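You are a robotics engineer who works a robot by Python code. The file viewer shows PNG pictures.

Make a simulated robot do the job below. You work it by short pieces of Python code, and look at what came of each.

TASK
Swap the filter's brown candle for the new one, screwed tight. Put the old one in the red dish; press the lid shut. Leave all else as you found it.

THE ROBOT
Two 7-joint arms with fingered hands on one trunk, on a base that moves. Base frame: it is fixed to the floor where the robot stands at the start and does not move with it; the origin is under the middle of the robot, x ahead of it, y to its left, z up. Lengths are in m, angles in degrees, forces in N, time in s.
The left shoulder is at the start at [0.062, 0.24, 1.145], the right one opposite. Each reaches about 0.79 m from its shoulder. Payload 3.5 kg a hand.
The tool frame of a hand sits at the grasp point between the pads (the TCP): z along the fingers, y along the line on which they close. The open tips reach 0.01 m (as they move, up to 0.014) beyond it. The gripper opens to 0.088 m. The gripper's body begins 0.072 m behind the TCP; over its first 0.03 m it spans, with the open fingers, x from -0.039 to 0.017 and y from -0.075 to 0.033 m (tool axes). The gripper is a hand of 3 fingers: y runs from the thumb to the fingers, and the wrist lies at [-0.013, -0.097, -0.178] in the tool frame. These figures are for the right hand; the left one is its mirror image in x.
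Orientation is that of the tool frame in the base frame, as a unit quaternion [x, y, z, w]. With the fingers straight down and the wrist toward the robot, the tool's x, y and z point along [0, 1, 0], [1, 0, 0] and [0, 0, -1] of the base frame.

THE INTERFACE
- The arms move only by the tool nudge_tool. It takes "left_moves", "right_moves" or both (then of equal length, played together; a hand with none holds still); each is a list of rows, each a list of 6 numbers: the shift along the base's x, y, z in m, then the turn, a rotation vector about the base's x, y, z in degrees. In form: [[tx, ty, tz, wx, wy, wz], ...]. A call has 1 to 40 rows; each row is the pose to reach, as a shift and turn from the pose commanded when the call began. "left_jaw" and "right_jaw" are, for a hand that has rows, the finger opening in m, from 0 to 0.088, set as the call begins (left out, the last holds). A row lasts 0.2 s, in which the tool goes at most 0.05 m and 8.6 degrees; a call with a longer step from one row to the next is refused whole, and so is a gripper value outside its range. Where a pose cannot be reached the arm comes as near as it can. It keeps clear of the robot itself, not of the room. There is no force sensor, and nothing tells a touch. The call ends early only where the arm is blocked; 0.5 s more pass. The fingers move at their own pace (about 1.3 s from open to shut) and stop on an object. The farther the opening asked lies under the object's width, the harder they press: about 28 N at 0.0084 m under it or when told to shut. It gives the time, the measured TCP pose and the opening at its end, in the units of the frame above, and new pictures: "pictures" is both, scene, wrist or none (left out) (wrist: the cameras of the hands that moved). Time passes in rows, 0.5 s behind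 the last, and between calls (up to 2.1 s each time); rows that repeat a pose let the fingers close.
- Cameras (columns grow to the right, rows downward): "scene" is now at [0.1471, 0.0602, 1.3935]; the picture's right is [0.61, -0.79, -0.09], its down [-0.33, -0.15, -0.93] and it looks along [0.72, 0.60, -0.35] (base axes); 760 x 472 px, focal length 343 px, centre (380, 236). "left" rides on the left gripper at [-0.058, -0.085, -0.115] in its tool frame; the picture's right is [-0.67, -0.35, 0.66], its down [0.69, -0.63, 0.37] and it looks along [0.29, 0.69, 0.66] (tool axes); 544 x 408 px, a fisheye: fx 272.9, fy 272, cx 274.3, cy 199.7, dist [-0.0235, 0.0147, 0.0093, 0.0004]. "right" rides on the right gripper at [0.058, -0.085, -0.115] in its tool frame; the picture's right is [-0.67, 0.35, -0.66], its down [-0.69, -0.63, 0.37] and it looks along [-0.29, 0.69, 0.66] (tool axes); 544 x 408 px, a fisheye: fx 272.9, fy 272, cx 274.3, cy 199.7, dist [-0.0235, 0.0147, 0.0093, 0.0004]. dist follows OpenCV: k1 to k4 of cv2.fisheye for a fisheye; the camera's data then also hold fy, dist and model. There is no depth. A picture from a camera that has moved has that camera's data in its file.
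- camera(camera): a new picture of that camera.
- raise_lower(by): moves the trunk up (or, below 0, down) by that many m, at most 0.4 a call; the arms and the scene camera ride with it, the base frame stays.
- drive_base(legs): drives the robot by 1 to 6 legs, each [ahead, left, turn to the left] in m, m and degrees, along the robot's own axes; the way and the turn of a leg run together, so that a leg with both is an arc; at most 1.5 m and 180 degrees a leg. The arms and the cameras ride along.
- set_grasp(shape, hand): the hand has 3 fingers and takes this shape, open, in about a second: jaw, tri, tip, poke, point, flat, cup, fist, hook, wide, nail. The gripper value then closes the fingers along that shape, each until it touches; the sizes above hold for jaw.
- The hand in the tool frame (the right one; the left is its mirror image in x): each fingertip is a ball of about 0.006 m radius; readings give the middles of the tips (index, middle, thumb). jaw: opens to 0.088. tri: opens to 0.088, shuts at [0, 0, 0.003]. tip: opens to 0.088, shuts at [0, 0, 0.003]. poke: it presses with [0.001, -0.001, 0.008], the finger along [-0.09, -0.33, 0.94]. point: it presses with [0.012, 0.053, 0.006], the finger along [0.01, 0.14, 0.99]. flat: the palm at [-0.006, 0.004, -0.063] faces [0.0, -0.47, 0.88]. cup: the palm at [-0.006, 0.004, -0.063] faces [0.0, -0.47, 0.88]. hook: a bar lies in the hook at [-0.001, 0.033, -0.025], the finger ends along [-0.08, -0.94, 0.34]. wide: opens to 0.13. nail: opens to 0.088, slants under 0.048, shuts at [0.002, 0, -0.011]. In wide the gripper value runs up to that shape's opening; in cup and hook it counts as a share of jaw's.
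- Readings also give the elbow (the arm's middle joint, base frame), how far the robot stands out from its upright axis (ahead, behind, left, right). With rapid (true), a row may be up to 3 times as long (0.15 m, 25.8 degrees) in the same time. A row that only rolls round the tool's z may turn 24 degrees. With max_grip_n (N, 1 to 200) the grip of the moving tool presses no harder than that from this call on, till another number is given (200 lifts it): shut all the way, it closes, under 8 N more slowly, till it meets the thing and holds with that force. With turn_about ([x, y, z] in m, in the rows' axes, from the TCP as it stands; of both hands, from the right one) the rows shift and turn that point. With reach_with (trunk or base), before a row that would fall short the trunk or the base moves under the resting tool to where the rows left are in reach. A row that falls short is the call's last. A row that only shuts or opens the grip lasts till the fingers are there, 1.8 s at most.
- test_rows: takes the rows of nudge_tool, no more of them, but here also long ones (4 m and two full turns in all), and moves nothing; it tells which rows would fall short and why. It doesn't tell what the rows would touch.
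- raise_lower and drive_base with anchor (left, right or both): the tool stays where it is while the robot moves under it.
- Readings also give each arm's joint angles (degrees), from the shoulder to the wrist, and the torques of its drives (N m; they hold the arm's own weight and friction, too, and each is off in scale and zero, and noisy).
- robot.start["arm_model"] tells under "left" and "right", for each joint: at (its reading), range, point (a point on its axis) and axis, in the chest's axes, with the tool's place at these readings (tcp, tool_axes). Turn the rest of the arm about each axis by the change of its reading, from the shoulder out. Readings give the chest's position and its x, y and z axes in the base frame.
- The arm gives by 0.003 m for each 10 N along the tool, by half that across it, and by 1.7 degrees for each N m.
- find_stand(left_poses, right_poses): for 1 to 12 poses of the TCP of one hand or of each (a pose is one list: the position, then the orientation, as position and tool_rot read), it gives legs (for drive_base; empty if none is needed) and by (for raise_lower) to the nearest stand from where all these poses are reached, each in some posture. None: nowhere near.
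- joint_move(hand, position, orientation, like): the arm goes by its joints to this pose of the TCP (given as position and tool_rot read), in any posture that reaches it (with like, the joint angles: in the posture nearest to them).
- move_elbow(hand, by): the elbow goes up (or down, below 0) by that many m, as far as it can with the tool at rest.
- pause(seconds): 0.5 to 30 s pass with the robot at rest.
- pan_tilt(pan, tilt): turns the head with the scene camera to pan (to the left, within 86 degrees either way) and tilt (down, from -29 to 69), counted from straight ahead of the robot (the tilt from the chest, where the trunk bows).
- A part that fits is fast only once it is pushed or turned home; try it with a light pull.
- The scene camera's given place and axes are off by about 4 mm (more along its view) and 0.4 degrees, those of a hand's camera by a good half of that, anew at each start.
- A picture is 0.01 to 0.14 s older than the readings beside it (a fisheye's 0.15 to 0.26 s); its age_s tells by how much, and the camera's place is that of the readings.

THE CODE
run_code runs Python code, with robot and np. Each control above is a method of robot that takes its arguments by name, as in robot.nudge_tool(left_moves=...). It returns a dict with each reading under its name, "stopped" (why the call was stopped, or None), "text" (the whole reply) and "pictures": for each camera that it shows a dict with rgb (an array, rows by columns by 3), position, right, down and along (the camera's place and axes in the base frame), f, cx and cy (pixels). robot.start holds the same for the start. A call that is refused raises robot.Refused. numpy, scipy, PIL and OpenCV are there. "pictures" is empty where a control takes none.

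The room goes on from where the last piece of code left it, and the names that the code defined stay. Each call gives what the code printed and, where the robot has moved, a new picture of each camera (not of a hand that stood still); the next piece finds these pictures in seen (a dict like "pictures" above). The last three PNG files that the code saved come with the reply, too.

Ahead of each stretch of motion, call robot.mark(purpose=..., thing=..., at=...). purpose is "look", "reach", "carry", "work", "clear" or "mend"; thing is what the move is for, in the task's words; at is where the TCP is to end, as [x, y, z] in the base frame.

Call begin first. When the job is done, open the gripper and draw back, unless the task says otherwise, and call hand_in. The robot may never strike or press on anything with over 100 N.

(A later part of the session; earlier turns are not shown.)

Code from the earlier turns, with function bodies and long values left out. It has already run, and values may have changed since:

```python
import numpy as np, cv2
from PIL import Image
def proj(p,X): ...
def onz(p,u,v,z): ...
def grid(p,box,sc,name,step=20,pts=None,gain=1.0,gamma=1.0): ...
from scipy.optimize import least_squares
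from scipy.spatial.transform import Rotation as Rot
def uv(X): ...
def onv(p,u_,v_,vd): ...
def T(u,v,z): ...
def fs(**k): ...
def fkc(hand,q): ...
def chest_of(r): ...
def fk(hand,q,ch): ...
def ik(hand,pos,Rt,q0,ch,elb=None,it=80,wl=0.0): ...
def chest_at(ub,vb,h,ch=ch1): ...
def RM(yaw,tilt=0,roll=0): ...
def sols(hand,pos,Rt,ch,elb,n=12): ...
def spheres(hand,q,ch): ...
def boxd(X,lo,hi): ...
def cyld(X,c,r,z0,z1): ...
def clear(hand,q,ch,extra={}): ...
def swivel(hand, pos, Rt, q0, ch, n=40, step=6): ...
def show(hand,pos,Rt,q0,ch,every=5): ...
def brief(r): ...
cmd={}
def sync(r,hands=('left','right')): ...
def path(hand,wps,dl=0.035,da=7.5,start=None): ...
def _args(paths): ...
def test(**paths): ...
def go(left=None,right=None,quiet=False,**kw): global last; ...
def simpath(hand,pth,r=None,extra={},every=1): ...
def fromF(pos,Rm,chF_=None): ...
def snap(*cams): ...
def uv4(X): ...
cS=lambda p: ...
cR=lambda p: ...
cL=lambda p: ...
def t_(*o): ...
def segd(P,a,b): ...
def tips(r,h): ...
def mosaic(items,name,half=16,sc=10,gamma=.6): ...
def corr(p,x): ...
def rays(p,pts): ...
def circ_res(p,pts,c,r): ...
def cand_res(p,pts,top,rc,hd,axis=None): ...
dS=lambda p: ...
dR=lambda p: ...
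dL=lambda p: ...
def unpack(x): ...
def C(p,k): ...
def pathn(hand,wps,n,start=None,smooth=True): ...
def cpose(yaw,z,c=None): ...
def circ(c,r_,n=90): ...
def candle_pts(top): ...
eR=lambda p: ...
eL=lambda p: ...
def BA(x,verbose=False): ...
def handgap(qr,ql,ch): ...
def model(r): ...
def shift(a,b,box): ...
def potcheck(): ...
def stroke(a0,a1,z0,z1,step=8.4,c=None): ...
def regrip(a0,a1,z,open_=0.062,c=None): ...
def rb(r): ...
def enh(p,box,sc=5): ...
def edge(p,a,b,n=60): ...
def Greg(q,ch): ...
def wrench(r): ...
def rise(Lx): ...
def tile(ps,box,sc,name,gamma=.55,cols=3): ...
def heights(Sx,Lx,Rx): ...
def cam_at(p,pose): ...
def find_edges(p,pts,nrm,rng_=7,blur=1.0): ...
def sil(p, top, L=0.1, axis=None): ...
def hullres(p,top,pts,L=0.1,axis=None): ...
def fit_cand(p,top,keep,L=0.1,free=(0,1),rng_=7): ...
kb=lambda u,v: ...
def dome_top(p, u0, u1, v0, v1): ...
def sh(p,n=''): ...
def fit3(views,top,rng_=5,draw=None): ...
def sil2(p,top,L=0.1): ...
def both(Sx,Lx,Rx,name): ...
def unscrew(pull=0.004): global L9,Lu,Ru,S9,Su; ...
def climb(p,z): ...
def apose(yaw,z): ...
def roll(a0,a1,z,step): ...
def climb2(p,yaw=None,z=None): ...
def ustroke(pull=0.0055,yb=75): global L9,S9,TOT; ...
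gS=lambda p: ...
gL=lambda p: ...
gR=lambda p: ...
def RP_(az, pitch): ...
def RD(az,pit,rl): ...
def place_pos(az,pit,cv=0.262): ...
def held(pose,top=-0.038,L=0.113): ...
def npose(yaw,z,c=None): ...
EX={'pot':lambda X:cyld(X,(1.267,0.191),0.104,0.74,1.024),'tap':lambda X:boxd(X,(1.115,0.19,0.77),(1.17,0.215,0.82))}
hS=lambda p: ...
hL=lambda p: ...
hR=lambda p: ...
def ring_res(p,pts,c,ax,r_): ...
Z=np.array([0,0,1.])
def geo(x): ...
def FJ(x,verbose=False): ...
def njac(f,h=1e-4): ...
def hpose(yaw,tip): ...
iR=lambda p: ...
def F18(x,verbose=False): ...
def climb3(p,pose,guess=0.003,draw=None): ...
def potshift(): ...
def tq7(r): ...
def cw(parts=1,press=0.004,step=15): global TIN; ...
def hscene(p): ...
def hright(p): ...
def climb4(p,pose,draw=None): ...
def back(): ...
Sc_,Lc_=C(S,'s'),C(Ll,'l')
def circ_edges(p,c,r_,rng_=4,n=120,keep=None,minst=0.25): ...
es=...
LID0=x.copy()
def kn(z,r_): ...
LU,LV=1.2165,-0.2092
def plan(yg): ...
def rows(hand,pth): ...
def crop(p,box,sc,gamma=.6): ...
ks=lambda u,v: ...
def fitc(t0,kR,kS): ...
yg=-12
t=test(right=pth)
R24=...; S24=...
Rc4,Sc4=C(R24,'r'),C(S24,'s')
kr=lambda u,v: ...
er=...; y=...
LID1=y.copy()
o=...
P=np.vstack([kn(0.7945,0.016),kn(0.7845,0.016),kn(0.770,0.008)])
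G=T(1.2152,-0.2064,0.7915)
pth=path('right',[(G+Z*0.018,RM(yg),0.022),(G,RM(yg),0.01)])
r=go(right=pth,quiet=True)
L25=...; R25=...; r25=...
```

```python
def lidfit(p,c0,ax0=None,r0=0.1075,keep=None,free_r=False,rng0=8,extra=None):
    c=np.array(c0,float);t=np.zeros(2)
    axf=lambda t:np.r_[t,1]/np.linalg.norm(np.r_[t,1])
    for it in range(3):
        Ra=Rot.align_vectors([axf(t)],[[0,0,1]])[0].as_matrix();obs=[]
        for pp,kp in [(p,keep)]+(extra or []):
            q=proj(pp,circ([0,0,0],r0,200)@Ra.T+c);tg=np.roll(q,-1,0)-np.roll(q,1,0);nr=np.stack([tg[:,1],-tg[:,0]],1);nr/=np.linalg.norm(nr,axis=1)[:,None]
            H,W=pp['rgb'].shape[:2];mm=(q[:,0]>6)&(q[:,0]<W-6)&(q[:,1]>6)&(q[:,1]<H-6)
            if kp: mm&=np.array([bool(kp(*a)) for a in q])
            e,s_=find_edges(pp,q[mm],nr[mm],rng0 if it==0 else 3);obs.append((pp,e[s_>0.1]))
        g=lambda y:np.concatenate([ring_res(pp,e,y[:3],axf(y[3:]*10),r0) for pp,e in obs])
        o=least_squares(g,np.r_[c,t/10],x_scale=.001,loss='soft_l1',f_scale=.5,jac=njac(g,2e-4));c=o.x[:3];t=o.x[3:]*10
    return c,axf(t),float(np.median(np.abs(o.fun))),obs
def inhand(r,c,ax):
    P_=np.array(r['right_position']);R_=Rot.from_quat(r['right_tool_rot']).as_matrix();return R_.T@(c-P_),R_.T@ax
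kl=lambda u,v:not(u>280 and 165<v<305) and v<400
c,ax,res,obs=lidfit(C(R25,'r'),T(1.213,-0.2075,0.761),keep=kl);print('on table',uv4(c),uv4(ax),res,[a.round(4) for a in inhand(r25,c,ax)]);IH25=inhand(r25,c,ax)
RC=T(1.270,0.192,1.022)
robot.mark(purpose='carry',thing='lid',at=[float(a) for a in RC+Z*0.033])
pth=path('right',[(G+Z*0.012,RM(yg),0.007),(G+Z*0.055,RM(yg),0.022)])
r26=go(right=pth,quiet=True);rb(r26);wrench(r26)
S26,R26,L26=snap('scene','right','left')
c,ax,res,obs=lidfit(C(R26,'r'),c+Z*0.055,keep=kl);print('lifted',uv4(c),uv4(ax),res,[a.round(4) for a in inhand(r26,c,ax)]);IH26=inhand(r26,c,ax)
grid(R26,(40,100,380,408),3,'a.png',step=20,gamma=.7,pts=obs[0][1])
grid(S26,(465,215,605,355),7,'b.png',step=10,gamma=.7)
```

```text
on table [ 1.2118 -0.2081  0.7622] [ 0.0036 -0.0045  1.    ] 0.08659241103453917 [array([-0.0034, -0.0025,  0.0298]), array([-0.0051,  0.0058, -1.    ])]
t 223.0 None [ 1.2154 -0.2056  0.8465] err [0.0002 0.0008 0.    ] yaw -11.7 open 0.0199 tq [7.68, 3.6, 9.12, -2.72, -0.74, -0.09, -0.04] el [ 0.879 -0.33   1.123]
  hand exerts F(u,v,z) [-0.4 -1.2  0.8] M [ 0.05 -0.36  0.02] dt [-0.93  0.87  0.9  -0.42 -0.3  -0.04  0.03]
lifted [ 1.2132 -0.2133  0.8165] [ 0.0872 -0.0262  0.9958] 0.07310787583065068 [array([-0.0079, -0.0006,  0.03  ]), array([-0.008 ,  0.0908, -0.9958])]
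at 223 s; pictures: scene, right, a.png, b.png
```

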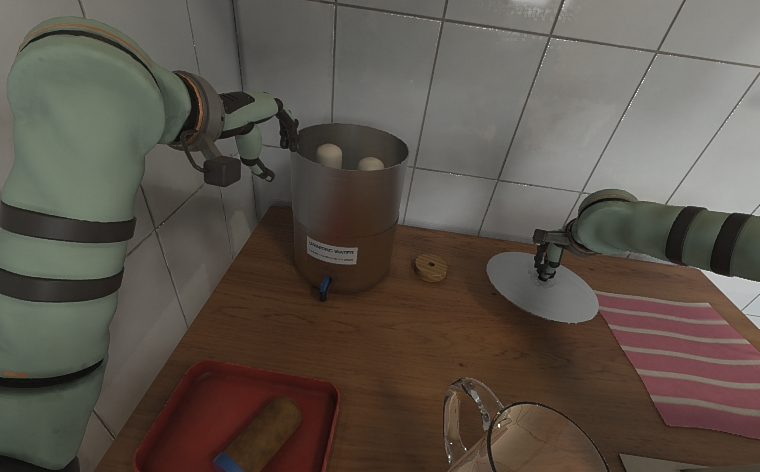

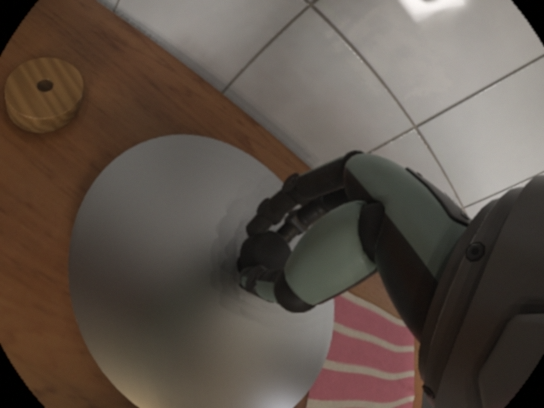

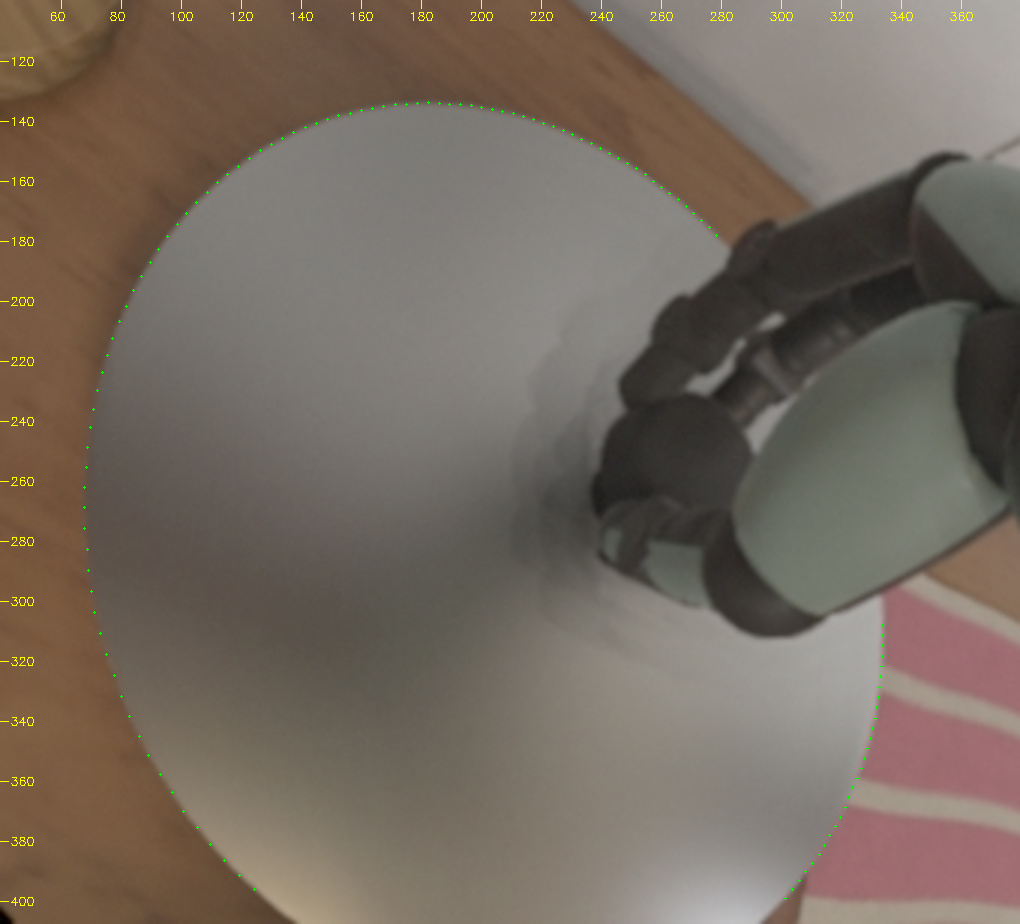

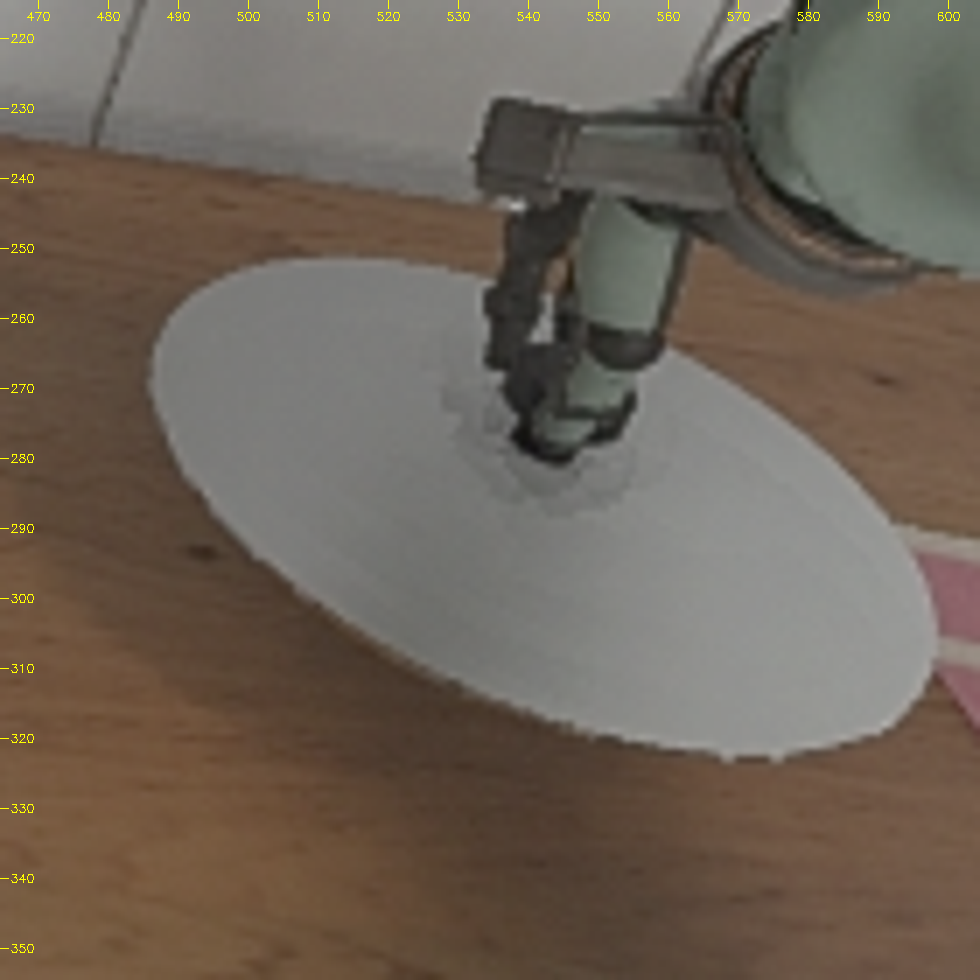

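```python
for rr in (r25,r26):
    P_=np.array(rr['right_position']);R_=Rot.from_quat(rr['right_tool_rot']).as_matrix()
    k=[k for k in rr if 'fingertip' in k and 'right' in k][0];print(k,np.array(rr[k]).round(4).tolist())
    tips=np.array(rr[k])
    if np.abs(tips).max()>0.2: print(((tips-P_)@R_).round(4))
for IH in (IH25,IH26): print('knob head centre in tool',(IH[0]+IH[1]*0.0285).round(4))
Rn=snap('right')[0]
c,ax,res,obs=lidfit(C(Rn,'r'),T(1.2132,-0.2133,0.8165),keep=kl);print('again',uv4(c),uv4(ax),res)
W=Image.new('RGB',(1400,700))
W.paste(crop(R25,(215,200,315,300),7,.45),(0,0));W.paste(crop(Rn,(215,200,315,300),7,.45),(700,0));W.save('a.png')
W=Image.new('RGB',(1200,720))
W.paste(crop(L25,(484,75,534,135),12,.6),(0,0));W.paste(crop(L26,(474,50,524,110),12,.6),(600,0));W.save('b.png')
```

```text
right_fingertips [[0.0052, 0.0181, 0.0038], [-0.0086, 0.0179, 0.0025], [0.0005, -0.0203, 0.0014]]
right_fingertips [[0.0103, 0.0118, 0.002], [-0.0098, 0.0209, 0.0043], [-0.0013, -0.0166, 0.0015]]
knob head centre in tool [-0.0036 -0.0024  0.0013]
knob head centre in tool [-0.0081  0.002   0.0016]
again [ 1.2132 -0.2132  0.8165] [ 0.0874 -0.0258  0.9958] 0.08350796766206604
at 223 s; pictures: a.png, b.png
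```

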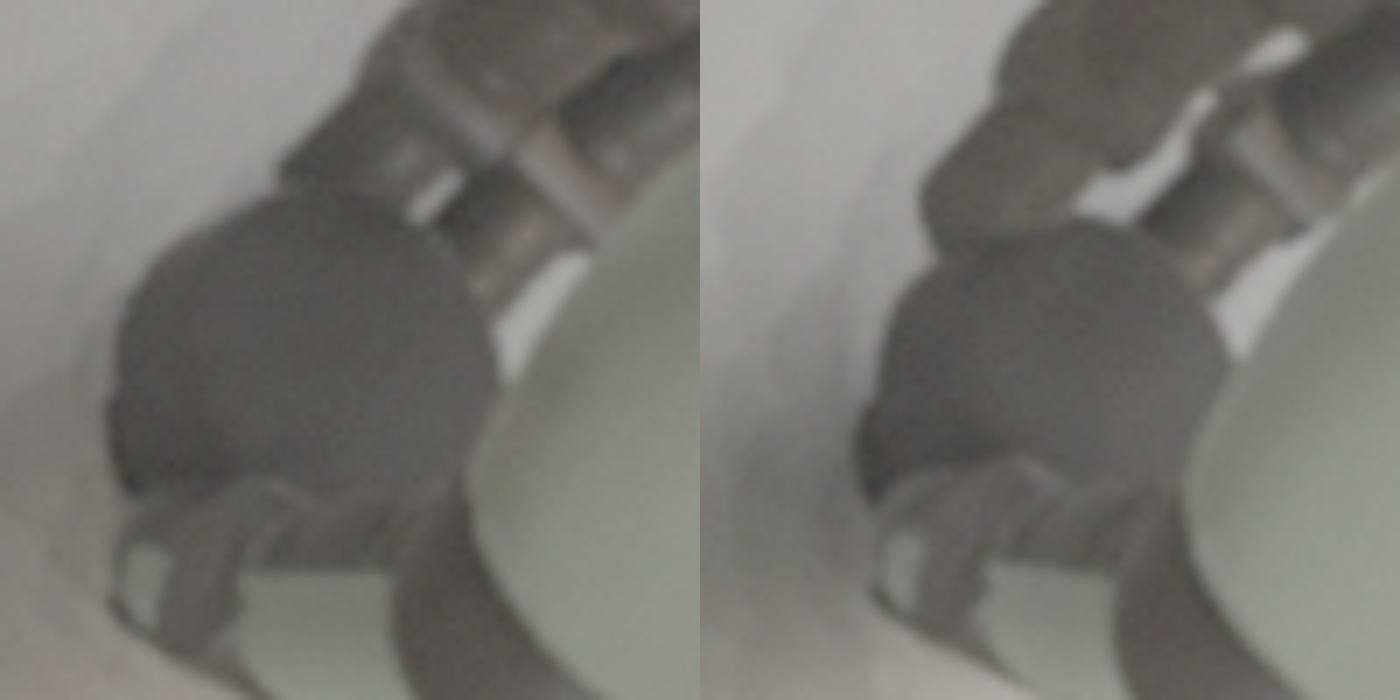

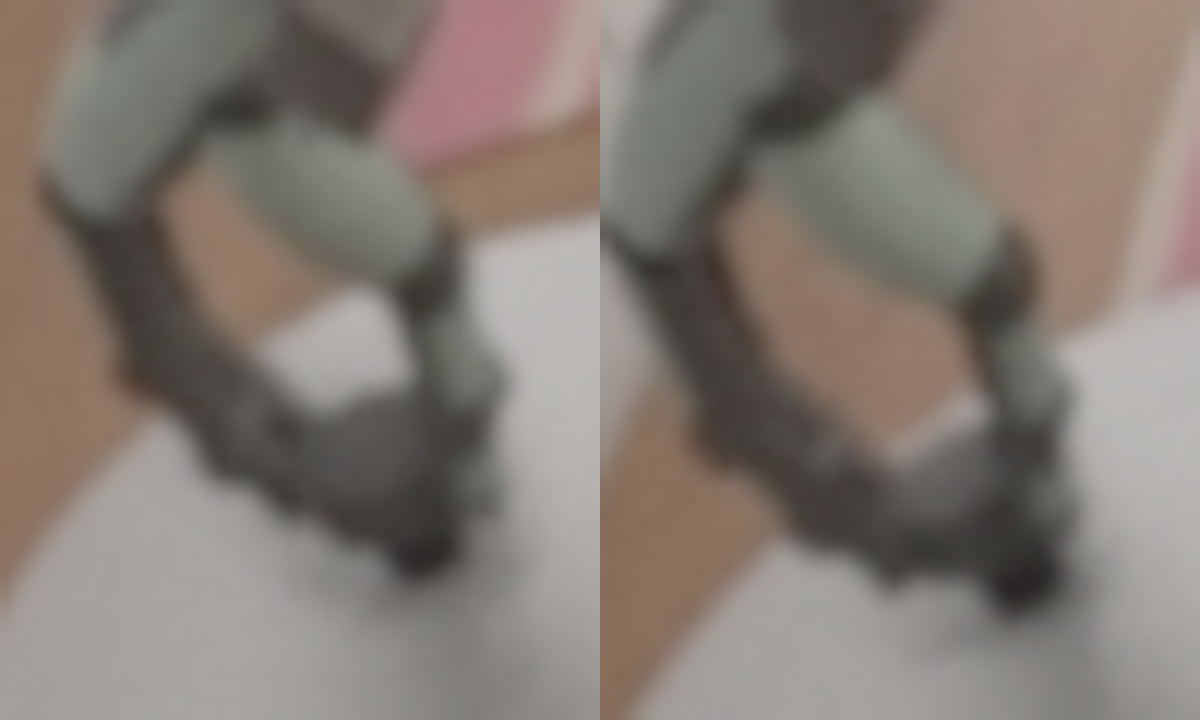

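```python
def lidpose(c,yaw,IH):
    Rcor=Rot.align_vectors([[0,0,-1]],[IH[1]])[0].as_matrix();R_=RM(yaw)@Rcor;return (np.array(c)-R_@IH[0],R_)
p_,R_=lidpose(T(1.214,-0.211,0.822),yg+3,IH26)
print(uv4(p_),uv(R_[:,2]))
pth=path('right',[(p_,R_)],dl=0.02,da=3.5);simpath('right',pth,extra=EX)
r27=go(right=pth,quiet=True);rb(r27);print(r27['right_fingertips'])
R27=snap('right')[0]
c,ax,res,obs=lidfit(C(R27,'r'),T(1.214,-0.211,0.822),keep=kl);print('lid',uv4(c),uv4(ax),res,[a.round(4) for a in inhand(r27,c,ax)]);IH27=inhand(r27,c,ax)
W=Image.new('RGB',(1400,700))
W.paste(crop(Rn,(215,200,315,300),7,.45),(0,0));W.paste(crop(R27,(215,200,315,300),7,.45),(700,0));W.save('a.png')
```

```text
[ 1.2132 -0.2026  0.8518] [ 0.088 -0.022 -0.996]
0 [ 105.  109. -108.  100.   78.  -55.   85.] 0.0 el [ 0.878 -0.336  1.123] {'jug': (0.034, 'sh'), 'card': (0.041, 'fo')}
1 [ 104.  110. -108.  102.   73.  -53.   87.] 0.0 el [ 0.873 -0.34   1.123] {'jug': (0.034, 'sh'), 'card': (0.037, 'fo')}
t 224.0 None [ 1.2123 -0.2023  0.8529] err [-0.0009  0.0003  0.0011] yaw -9.0 open 0.0154 tq [7.79, 3.41, 8.61, -2.26, -0.46, -0.23, -0.01] el [ 0.867 -0.339  1.126]
[[0.0065, 0.0026, -0.0011], [-0.0082, 0.0065, -0.0013], [0.0025, -0.0042, -0.0023]]
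lid [ 1.2124 -0.2063  0.822 ] [-0.0451 -0.0435  0.998 ] 0.06973430922189562 [array([-0.0037, -0.002 ,  0.0309]), array([-0.0568,  0.0496, -0.9972])]
at 224 s; pictures: scene, right, a.png
```

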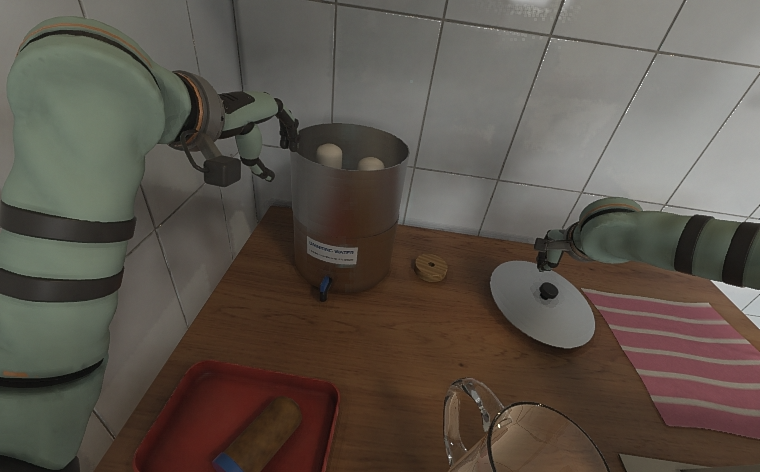

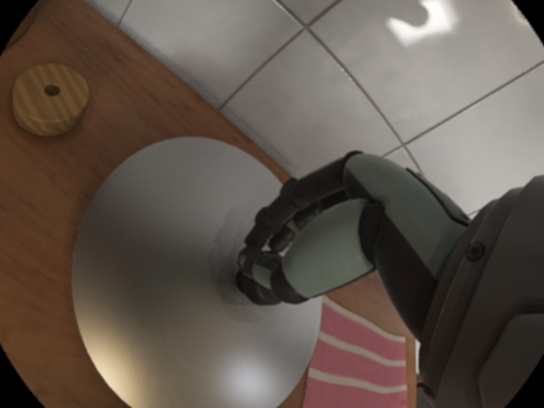

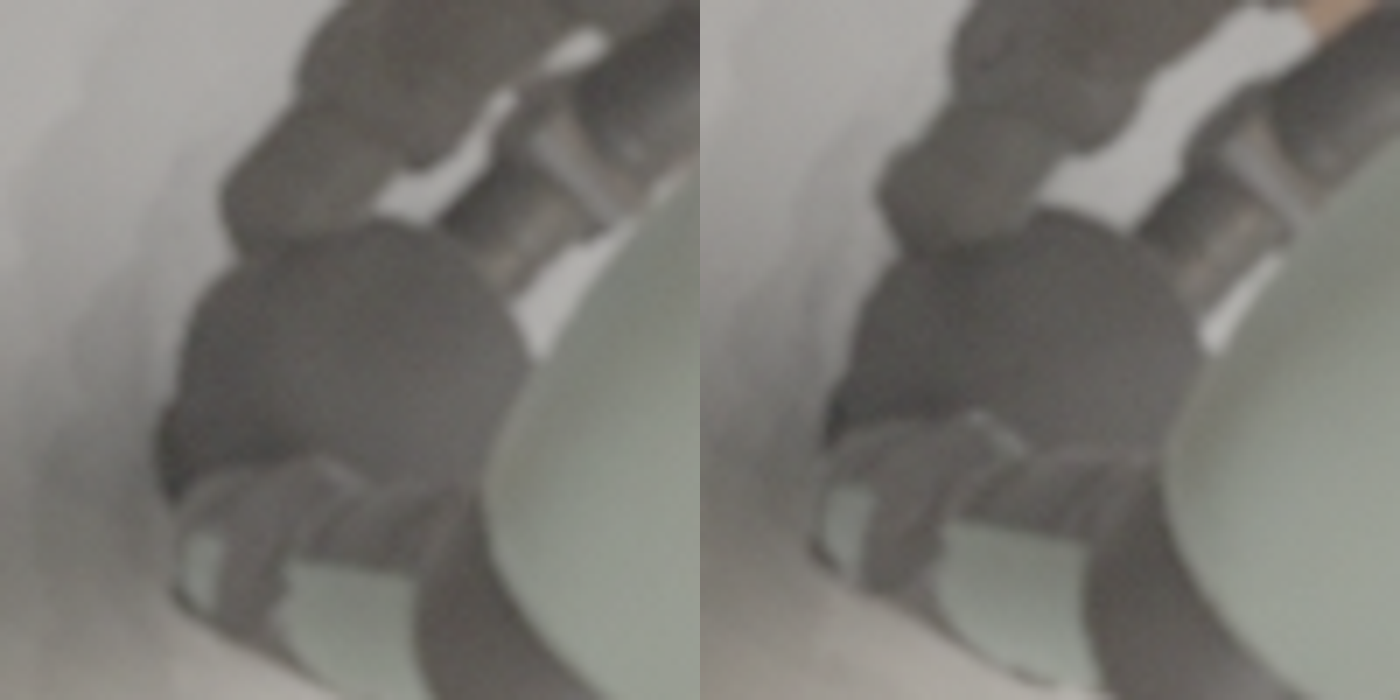

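```python
S28,R28,L28=snap('scene','right','left')
print(S28.get('age_s'),R28.get('age_s'))
Image.fromarray(S28['rgb']).resize((1520,944),Image.BICUBIC).save('a.png')
Image.fromarray(R28['rgb']).resize((1088,816),Image.BICUBIC).save('b.png')
grid(L28,(440,20,544,200),5,'c.png',step=20,gamma=.7)
```

```text
0.114 0.176
at 225 s; pictures: a.png, b.png, c.png
```

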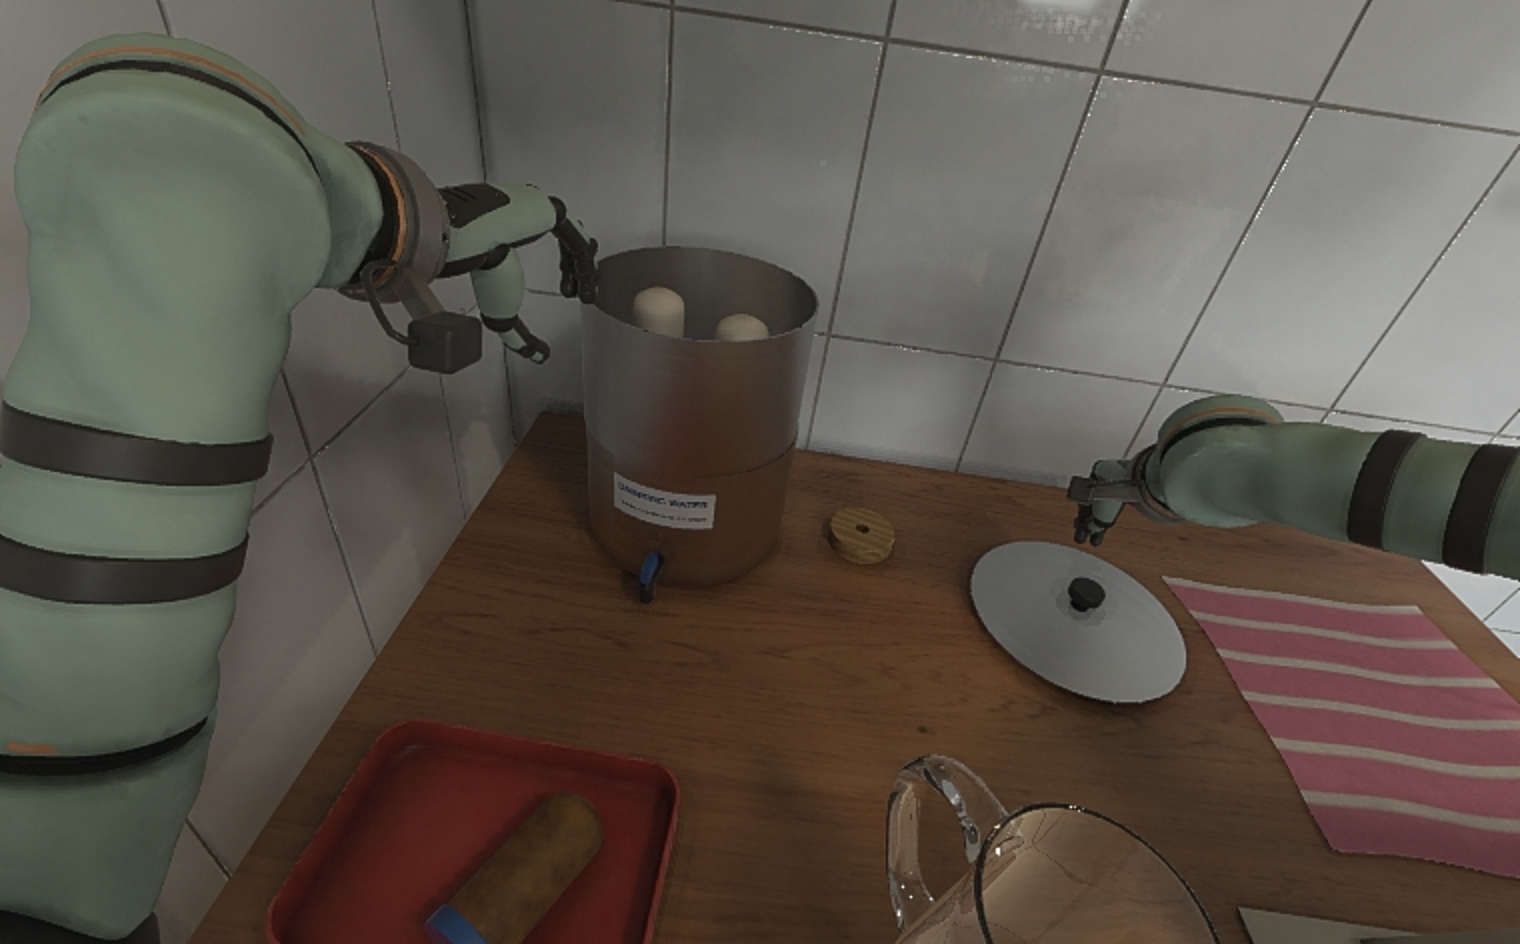

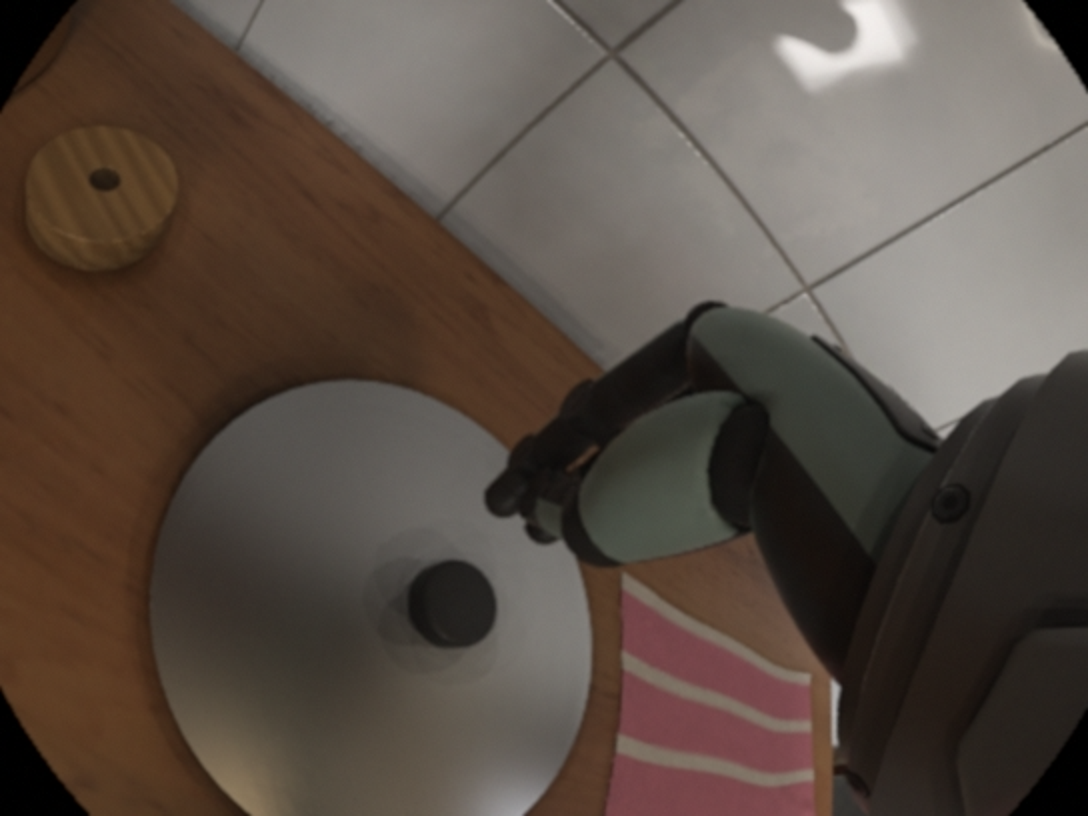

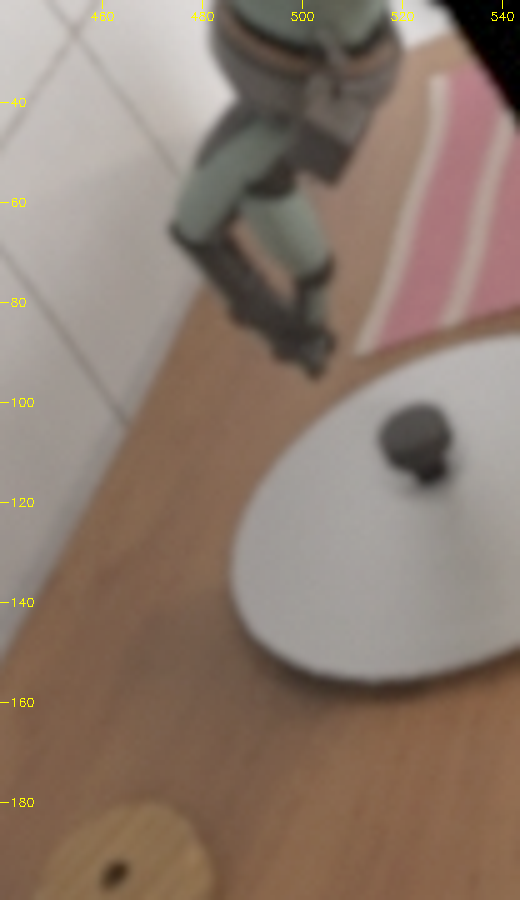

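```python
Rc8,Sc8,Lc8=C(R28,'r'),C(S28,'s'),C(L28,'l')
kl8=lambda u,v:not(u>238 and 200<v<292) and v<400
c0=onz(Sc8,539.5,310.5,0.762);print(uv4(c0))
c,ax,res,obs=lidfit(Rc8,c0,keep=kl8,rng0=12);print('R',uv4(c),uv4(ax),res);LID8=c.copy()
c2_,ax2,res2,obs2=lidfit(Rc8,c,keep=kl8,extra=[(Sc8,None)],rng0=4);print('R+S',uv4(c2_),uv4(ax2),res2)
# knob silhouette fit (head: cylinder with rounded top edge), per-picture centre from the lid edge
from scipy.spatial import ConvexHull
def knobsil(p,c,rh,zt,zb,fil=0.002):
    pts=np.vstack([circ(c+Z*zb,rh,60)]+[circ(c+Z*(zt-fil+fil*np.sin(a)),rh-fil+fil*np.cos(a),60) for a in (0,.5,1.0,1.5)])
    q=proj(p,pts);h=ConvexHull(q);return q[h.vertices],h.equations
def hres(eq,e): return (e@eq[:,:2].T+eq[:,2]).max(1)
def resamp(w,n=60):
    w=np.vstack([w,w[:1]]);s=np.r_[0,np.cumsum(np.linalg.norm(np.diff(w,axis=0),axis=1))];t=np.linspace(0,s[-1],n,endpoint=False)
    q=np.stack([np.interp(t,s,w[:,0]),np.interp(t,s,w[:,1])],1);tg=np.roll(q,-1,0)-np.roll(q,1,0);nr=np.stack([tg[:,1],-tg[:,0]],1);return q,nr/np.linalg.norm(nr,axis=1)[:,None]
views=[]
for p_,cc,kp in ((Rc4,LID1[:3],kr),(Rc8,LID8,kl8),(Sc_,LID1[:3],None),(Sc8,LID8,None)):
    y=cc.copy()
    for it in range(2):
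        e=circ_edges(p_,y,0.1075,rng_=4,n=200,keep=kp,minst=0.12);g=lambda y:circ_res(p_,e,y,0.1075);o=least_squares(g,y,x_scale=.001,loss='soft_l1',f_scale=.5,jac=njac(g,3e-4));y=o.x
    views.append((p_,y));print('view lid',uv4(y))
kk=np.array([0.016,0.034,0.023])
for it in range(3):
    E=[]
    for j,(p_,y) in enumerate(views):
        w,_=knobsil(p_,y,*kk);q,nr=resamp(w);nk=proj(p_,[y+Z*0.012])[0]
        m=np.linalg.norm(q-nk,axis=1)>(11 if j<2 else 6.5);e,s_=find_edges(p_,q[m],nr[m],3 if j<2 else 2,blur=.7);E.append(e)
    g=lambda k:np.concatenate([hres(knobsil(p_,y,*k)[1],e) for (p_,y),e in zip(views,E)])
    o=least_squares(g,kk,x_scale=.001,loss='soft_l1',f_scale=.5,jac=njac(g,2e-4));kk=o.x
print('head r, top, bottom above lid edge',kk.round(4),np.median(np.abs(o.fun)))
p_,y=views[3];grid(p_,(525,280,560,315),25,'a.png',step=5,gamma=.5,pts=np.vstack([resamp(knobsil(p_,y,*kk)[0])[0],proj(p_,circ(y+Z*0.010,0.008,40))]))
p_,y=views[1];grid(p_,(190,270,260,340),12,'b.png',step=10,gamma=.5,pts=np.vstack([resamp(knobsil(p_,y,*kk)[0])[0],proj(p_,circ(y+Z*0.010,0.008,40))]))
```

```text
[ 1.1884 -0.2275  0.762 ]
R [ 1.2009 -0.2267  0.7622] [ 0.0012 -0.0033  1.    ] 0.08206768138260478
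R+S [ 1.2012 -0.2265  0.7619] [0.002  0.0014 1.    ] 0.06917879539080651
view lid [ 1.2126 -0.2077  0.7606]
view lid [ 1.201  -0.2266  0.762 ]
view lid [ 1.2148 -0.2083  0.7614]
view lid [ 1.202  -0.2267  0.7614]
head r, top, bottom above lid edge [0.0165 0.035  0.0233] 0.14443769776247706
at 225 s; pictures: a.png, b.png
```

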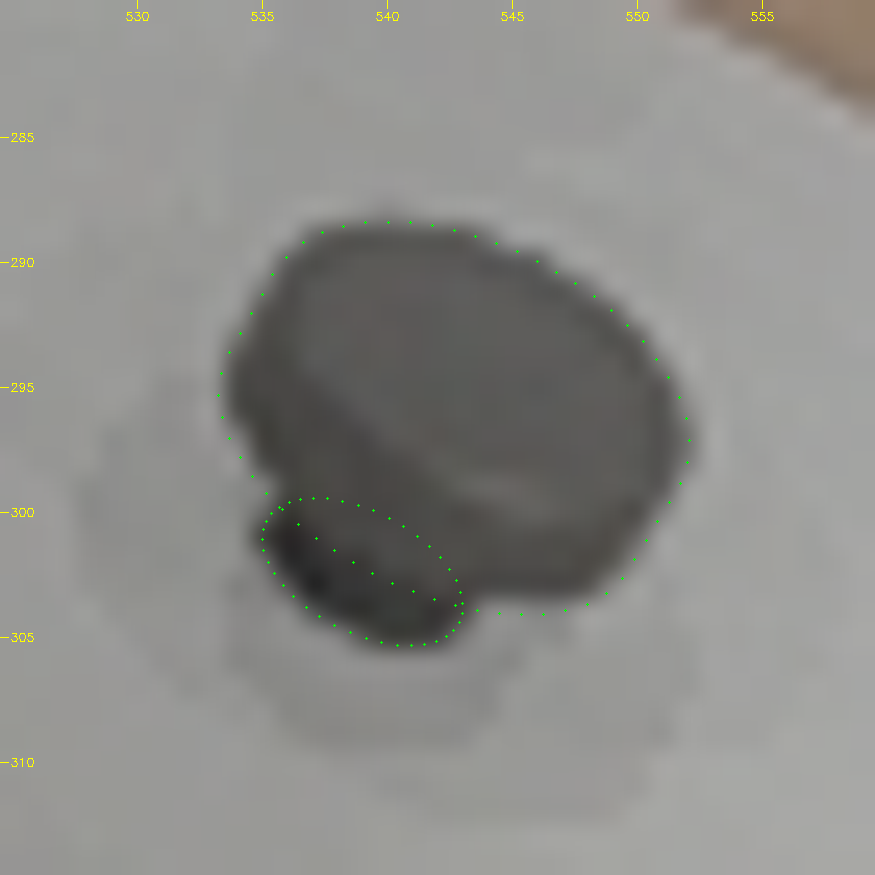

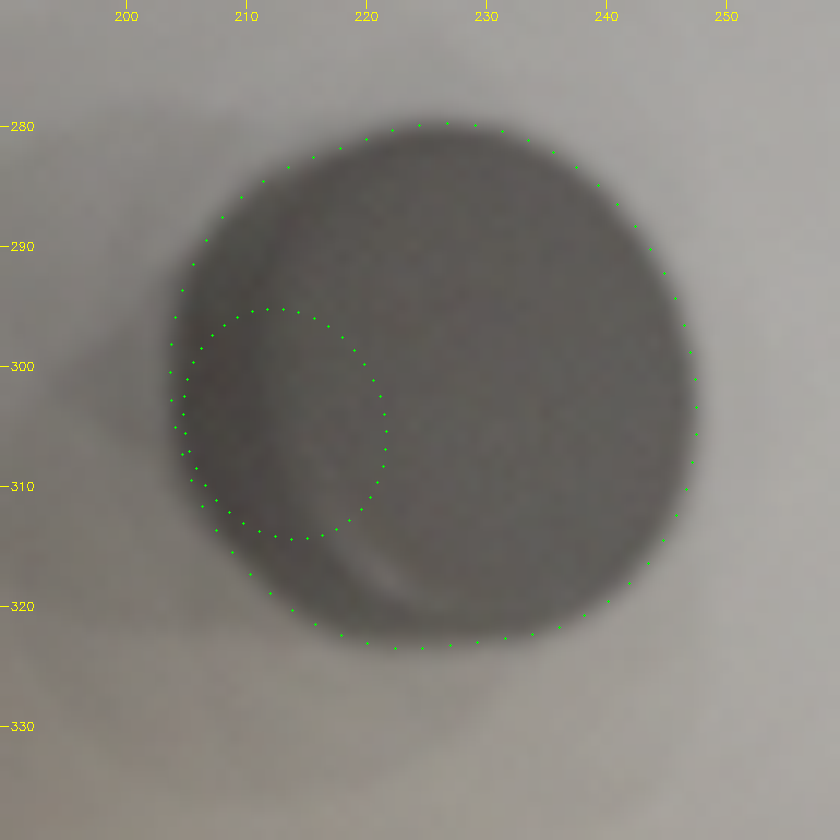

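```python
yg=-12
G=T(1.2028,-0.2258,0.7838)
robot.mark(purpose='mend',thing='lid',at=[float(a) for a in G])
pth=path('right',[(G+Z*0.04+T(0.001,0.002,0),RM(yg),0.011),(G+Z*0.012,RM(yg),0.015),(G,RM(yg),0.007)])
simpath('right',pth,extra=EX,every=3);t=test(right=pth)
if 'every row is in reach' in t['text']:
    r29=go(right=pth,right_jaw=0.056,quiet=True);rb(r29);print(r29['right_fingertips'],clear('right',r29['right_joint angles'],chest_of(r29)))
    S29,R29,L29=snap('scene','right','left')
    kl9=lambda u,v:not(u>262 and 150<v<335) and v<400
    c,ax,res,obs=lidfit(C(R29,'r'),LID8,keep=kl9);IH29=inhand(r29,c,ax);print('lid',uv4(c),uv4(ax),res,[a.round(4) for a in IH29])
    grid(R29,(160,160,380,360),4.5,'a.png',step=20,gamma=.55)
    grid(L29,(480,60,544,135),12,'b.png',step=10,gamma=.7)
```

```text
0 [ 104.  110. -109.  102.   74.  -53.   86.] 0.0 el [ 0.874 -0.34   1.122] {'jug': (0.034, 'sh'), 'card': (0.036, 'fo')}
3 [ 102.  110. -110.   99.   78.  -51.   84.] 0.0 el [ 0.875 -0.339  1.121] {'table': (0.069, 'tt'), 'jug': (0.033, 'sh'), 'card': (0.033, 'fo')}
6 [  99.  107. -113.   98.   72.  -45.   88.] 0.0 el [ 0.887 -0.332  1.115] {'table': (0.035, 'tt'), 'jug': (0.032, 'sh'), 'card': (0.028, 'fo')}
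7 [  98.  106. -114.   98.   71.  -44.   89.] 0.0 el [ 0.889 -0.33   1.114] {'table': (0.029, 'tt'), 'jug': (0.032, 'sh'), 'card': (0.027, 'fo')}
TEST {'right': 8} every row is in reach
t 227.4 None [ 1.2013 -0.2247  0.7978] err [-0.0015  0.0011  0.014 ] yaw -12.1 open 0.0172 tq [-2.61, -2.82, -2.23, 3.86, 1.57, -0.24, -0.22] el [ 0.881 -0.33   1.117]
[[0.0048, -0.0011, -0.0038], [-0.0085, 0.0015, -0.0068], [-0.0008, 0.0074, -0.0071]] {'table': (0.045, 'tt'), 'jug': (0.037, 'sh'), 'card': (0.026, 'fo')}
lid [ 1.2015 -0.2259  0.7627] [ 0.0017 -0.0049  1.    ] 0.06344766132771743 [array([-0.0013,  0.0001,  0.0351]), array([-4.000e-04,  1.550e-02, -9.999e-01])]
at 228 s; pictures: scene, right, left, a.png, b.png
```

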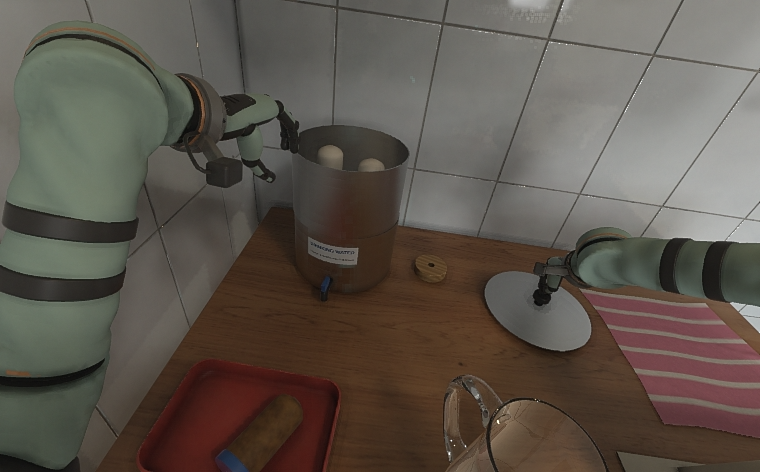

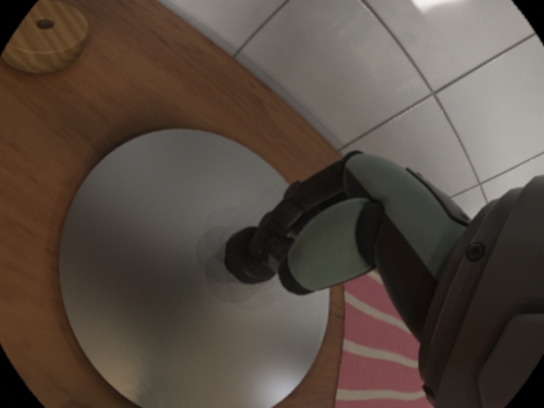

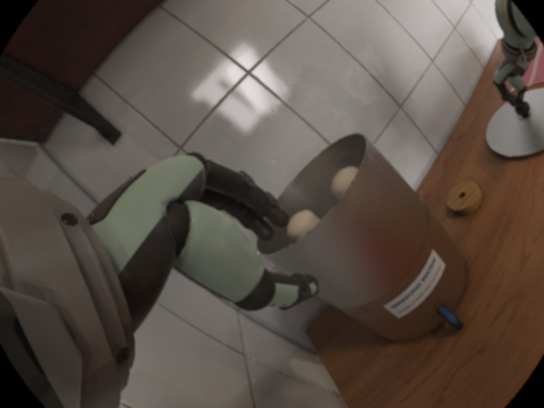

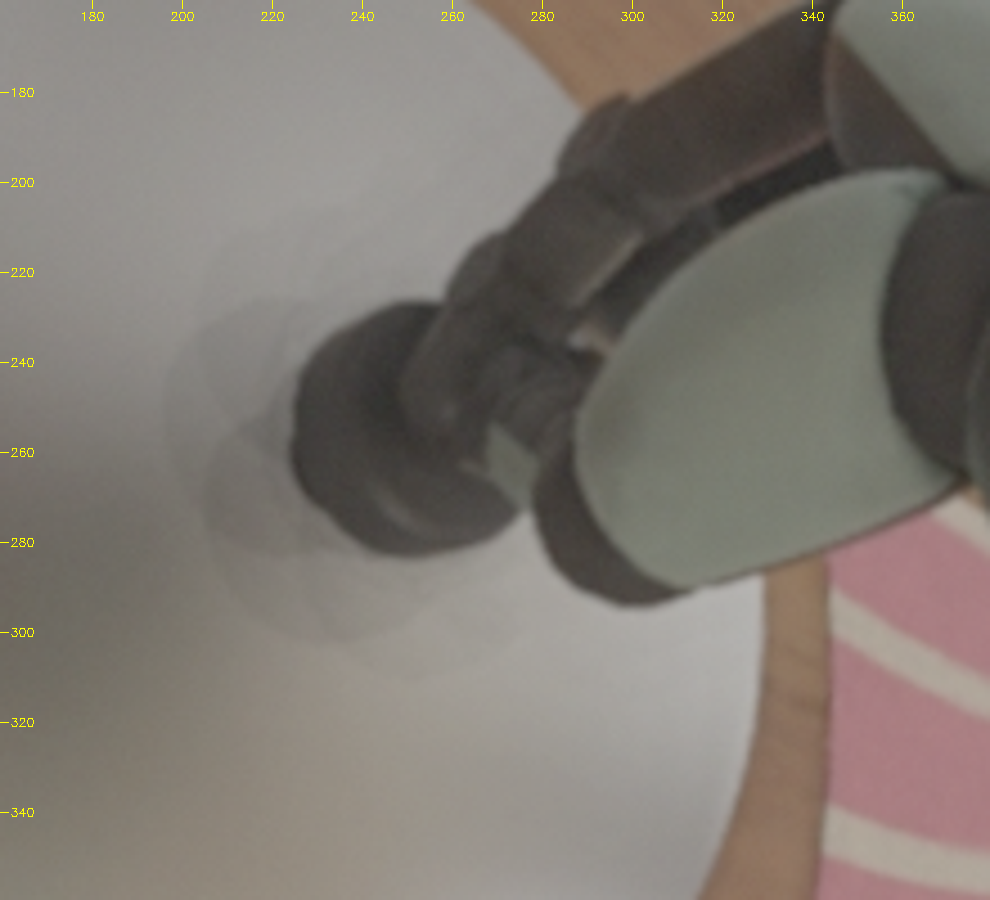

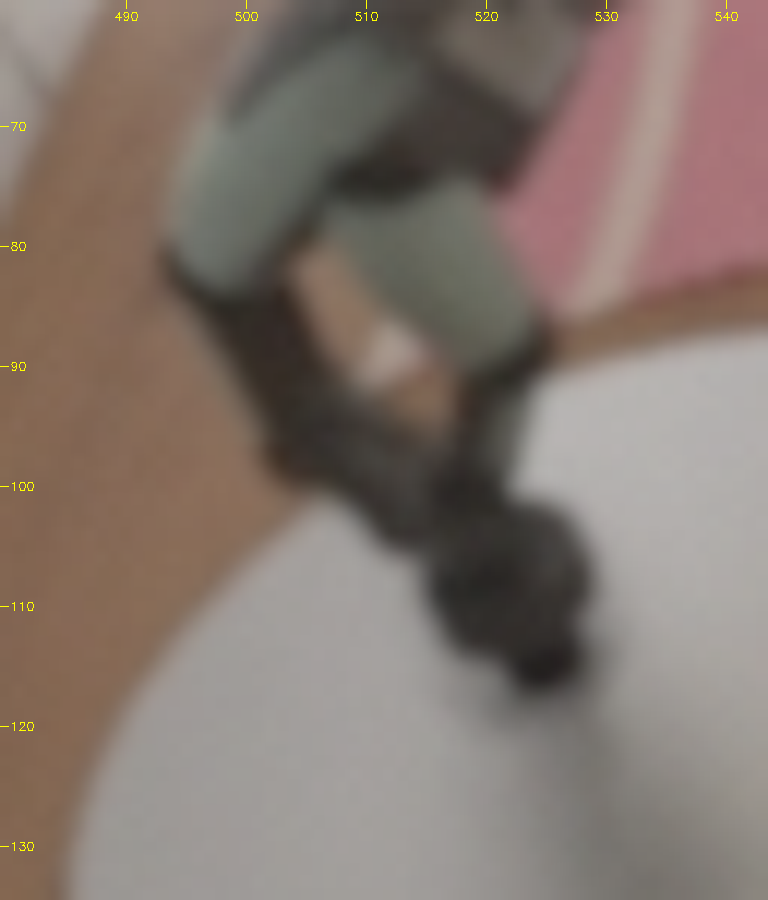

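```python
wrench(r29);print(r29['text'][:1500])
robot.mark(purpose='mend',thing='lid',at=[float(a) for a in G+Z*0.045])
pth=path('right',[(G+Z*0.045,RM(yg),0.015)])
r30=go(right=pth+[pth[-1]],right_jaw=0.07,quiet=True);rb(r30);print(r30['right_fingertips']);wrench(r30)
R30=snap('right')[0];grid(R30,(160,130,400,360),4.2,'a.png',step=20,gamma=.55)
```

```text
hand exerts F(u,v,z) [ -3.    5.2 -31.6] M [-0.44 -0.28 -0.3 ] dt [-10.78  -7.14  -9.75   6.23   1.96  -0.15  -0.15]
clock: 227.4
left_position: [0.9787, 0.5116, 1.0663]
left_tool_rot: [0.714, 0.65, 0.178, 0.189]
left_opening: 0.0358
left_shape: jaw
left_fingertips: [[-0.0052, 0.0244, 0.0028], [0.0089, 0.0243, 0.0028], [-0.0002, -0.0252, 0.0018]]
left_joint angles: [86.3, -1.8, -2.5, 84.7, 57.4, -97.6, 25.9]
left_joint torques: [15.05, 1.99, 1.56, 3.21, 0.13, 0.55, -0.01]
left_elbow: [0.6344, 0.526, 0.9449]
right_position: [1.2197, 0.0769, 0.7978]
right_tool_rot: [0.694, 0.72, 0.006, 0.003]
right_opening: 0.0172
right_shape: jaw
right_fingertips: [[0.0048, -0.0011, -0.0038], [-0.0085, 0.0015, -0.0068], [-0.0008, 0.0074, -0.0071]]
right_joint angles: [97.1, 107.6, -111.2, 97.7, 72.3, -44.6, 87.6]
right_joint torques: [-2.61, -2.82, -2.23, 3.86, 1.57, -0.24, -0.22]
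right_elbow: [0.9351, -0.1034, 1.1166]
right joints allow a turn about the tool's z of: [110.0, -10.0]
trunk travel left (down, up): [-0.126, 0.328]
robot x, y, heading: [0.453, 0.1545, 44.0]
stands out: [0.659, 0.261, 0.316, 0.634]
chest position: [0.4902, 0.1973, 1.0415]
chest axes: [[0.6917, 0.6667, -0.2777], [-0.6944, 0.7196, -0.0019], [0.1986, 0.1942, 0.9607]]
head pan, tilt: [-26.0, 22.1]
t 229.1 None [ 1.2034 -0.224   0.8281] err [ 0.0006  0.0018 -0.0007] yaw -12.1 open 0.0718 tq [7.69, 4.42, 7.95, -1.88, -0.49, -0.19, 0.06] el [ 0.865 -0.339  1.124]
[[0.0052, 0.04, 0.0044], [-0.0098, 0.0419, 0.0035], [0.0004, -0.0411, 0.0034]]
  hand exerts F(u,v,z) [-3.3  0.   0.7] M [-0.14 -0.59 -0.22] dt [-0.26  0.76 -0.07  0.38 -0.07 -0.13  0.13]
at 229 s; pictures: scene, right, left, a.png
```

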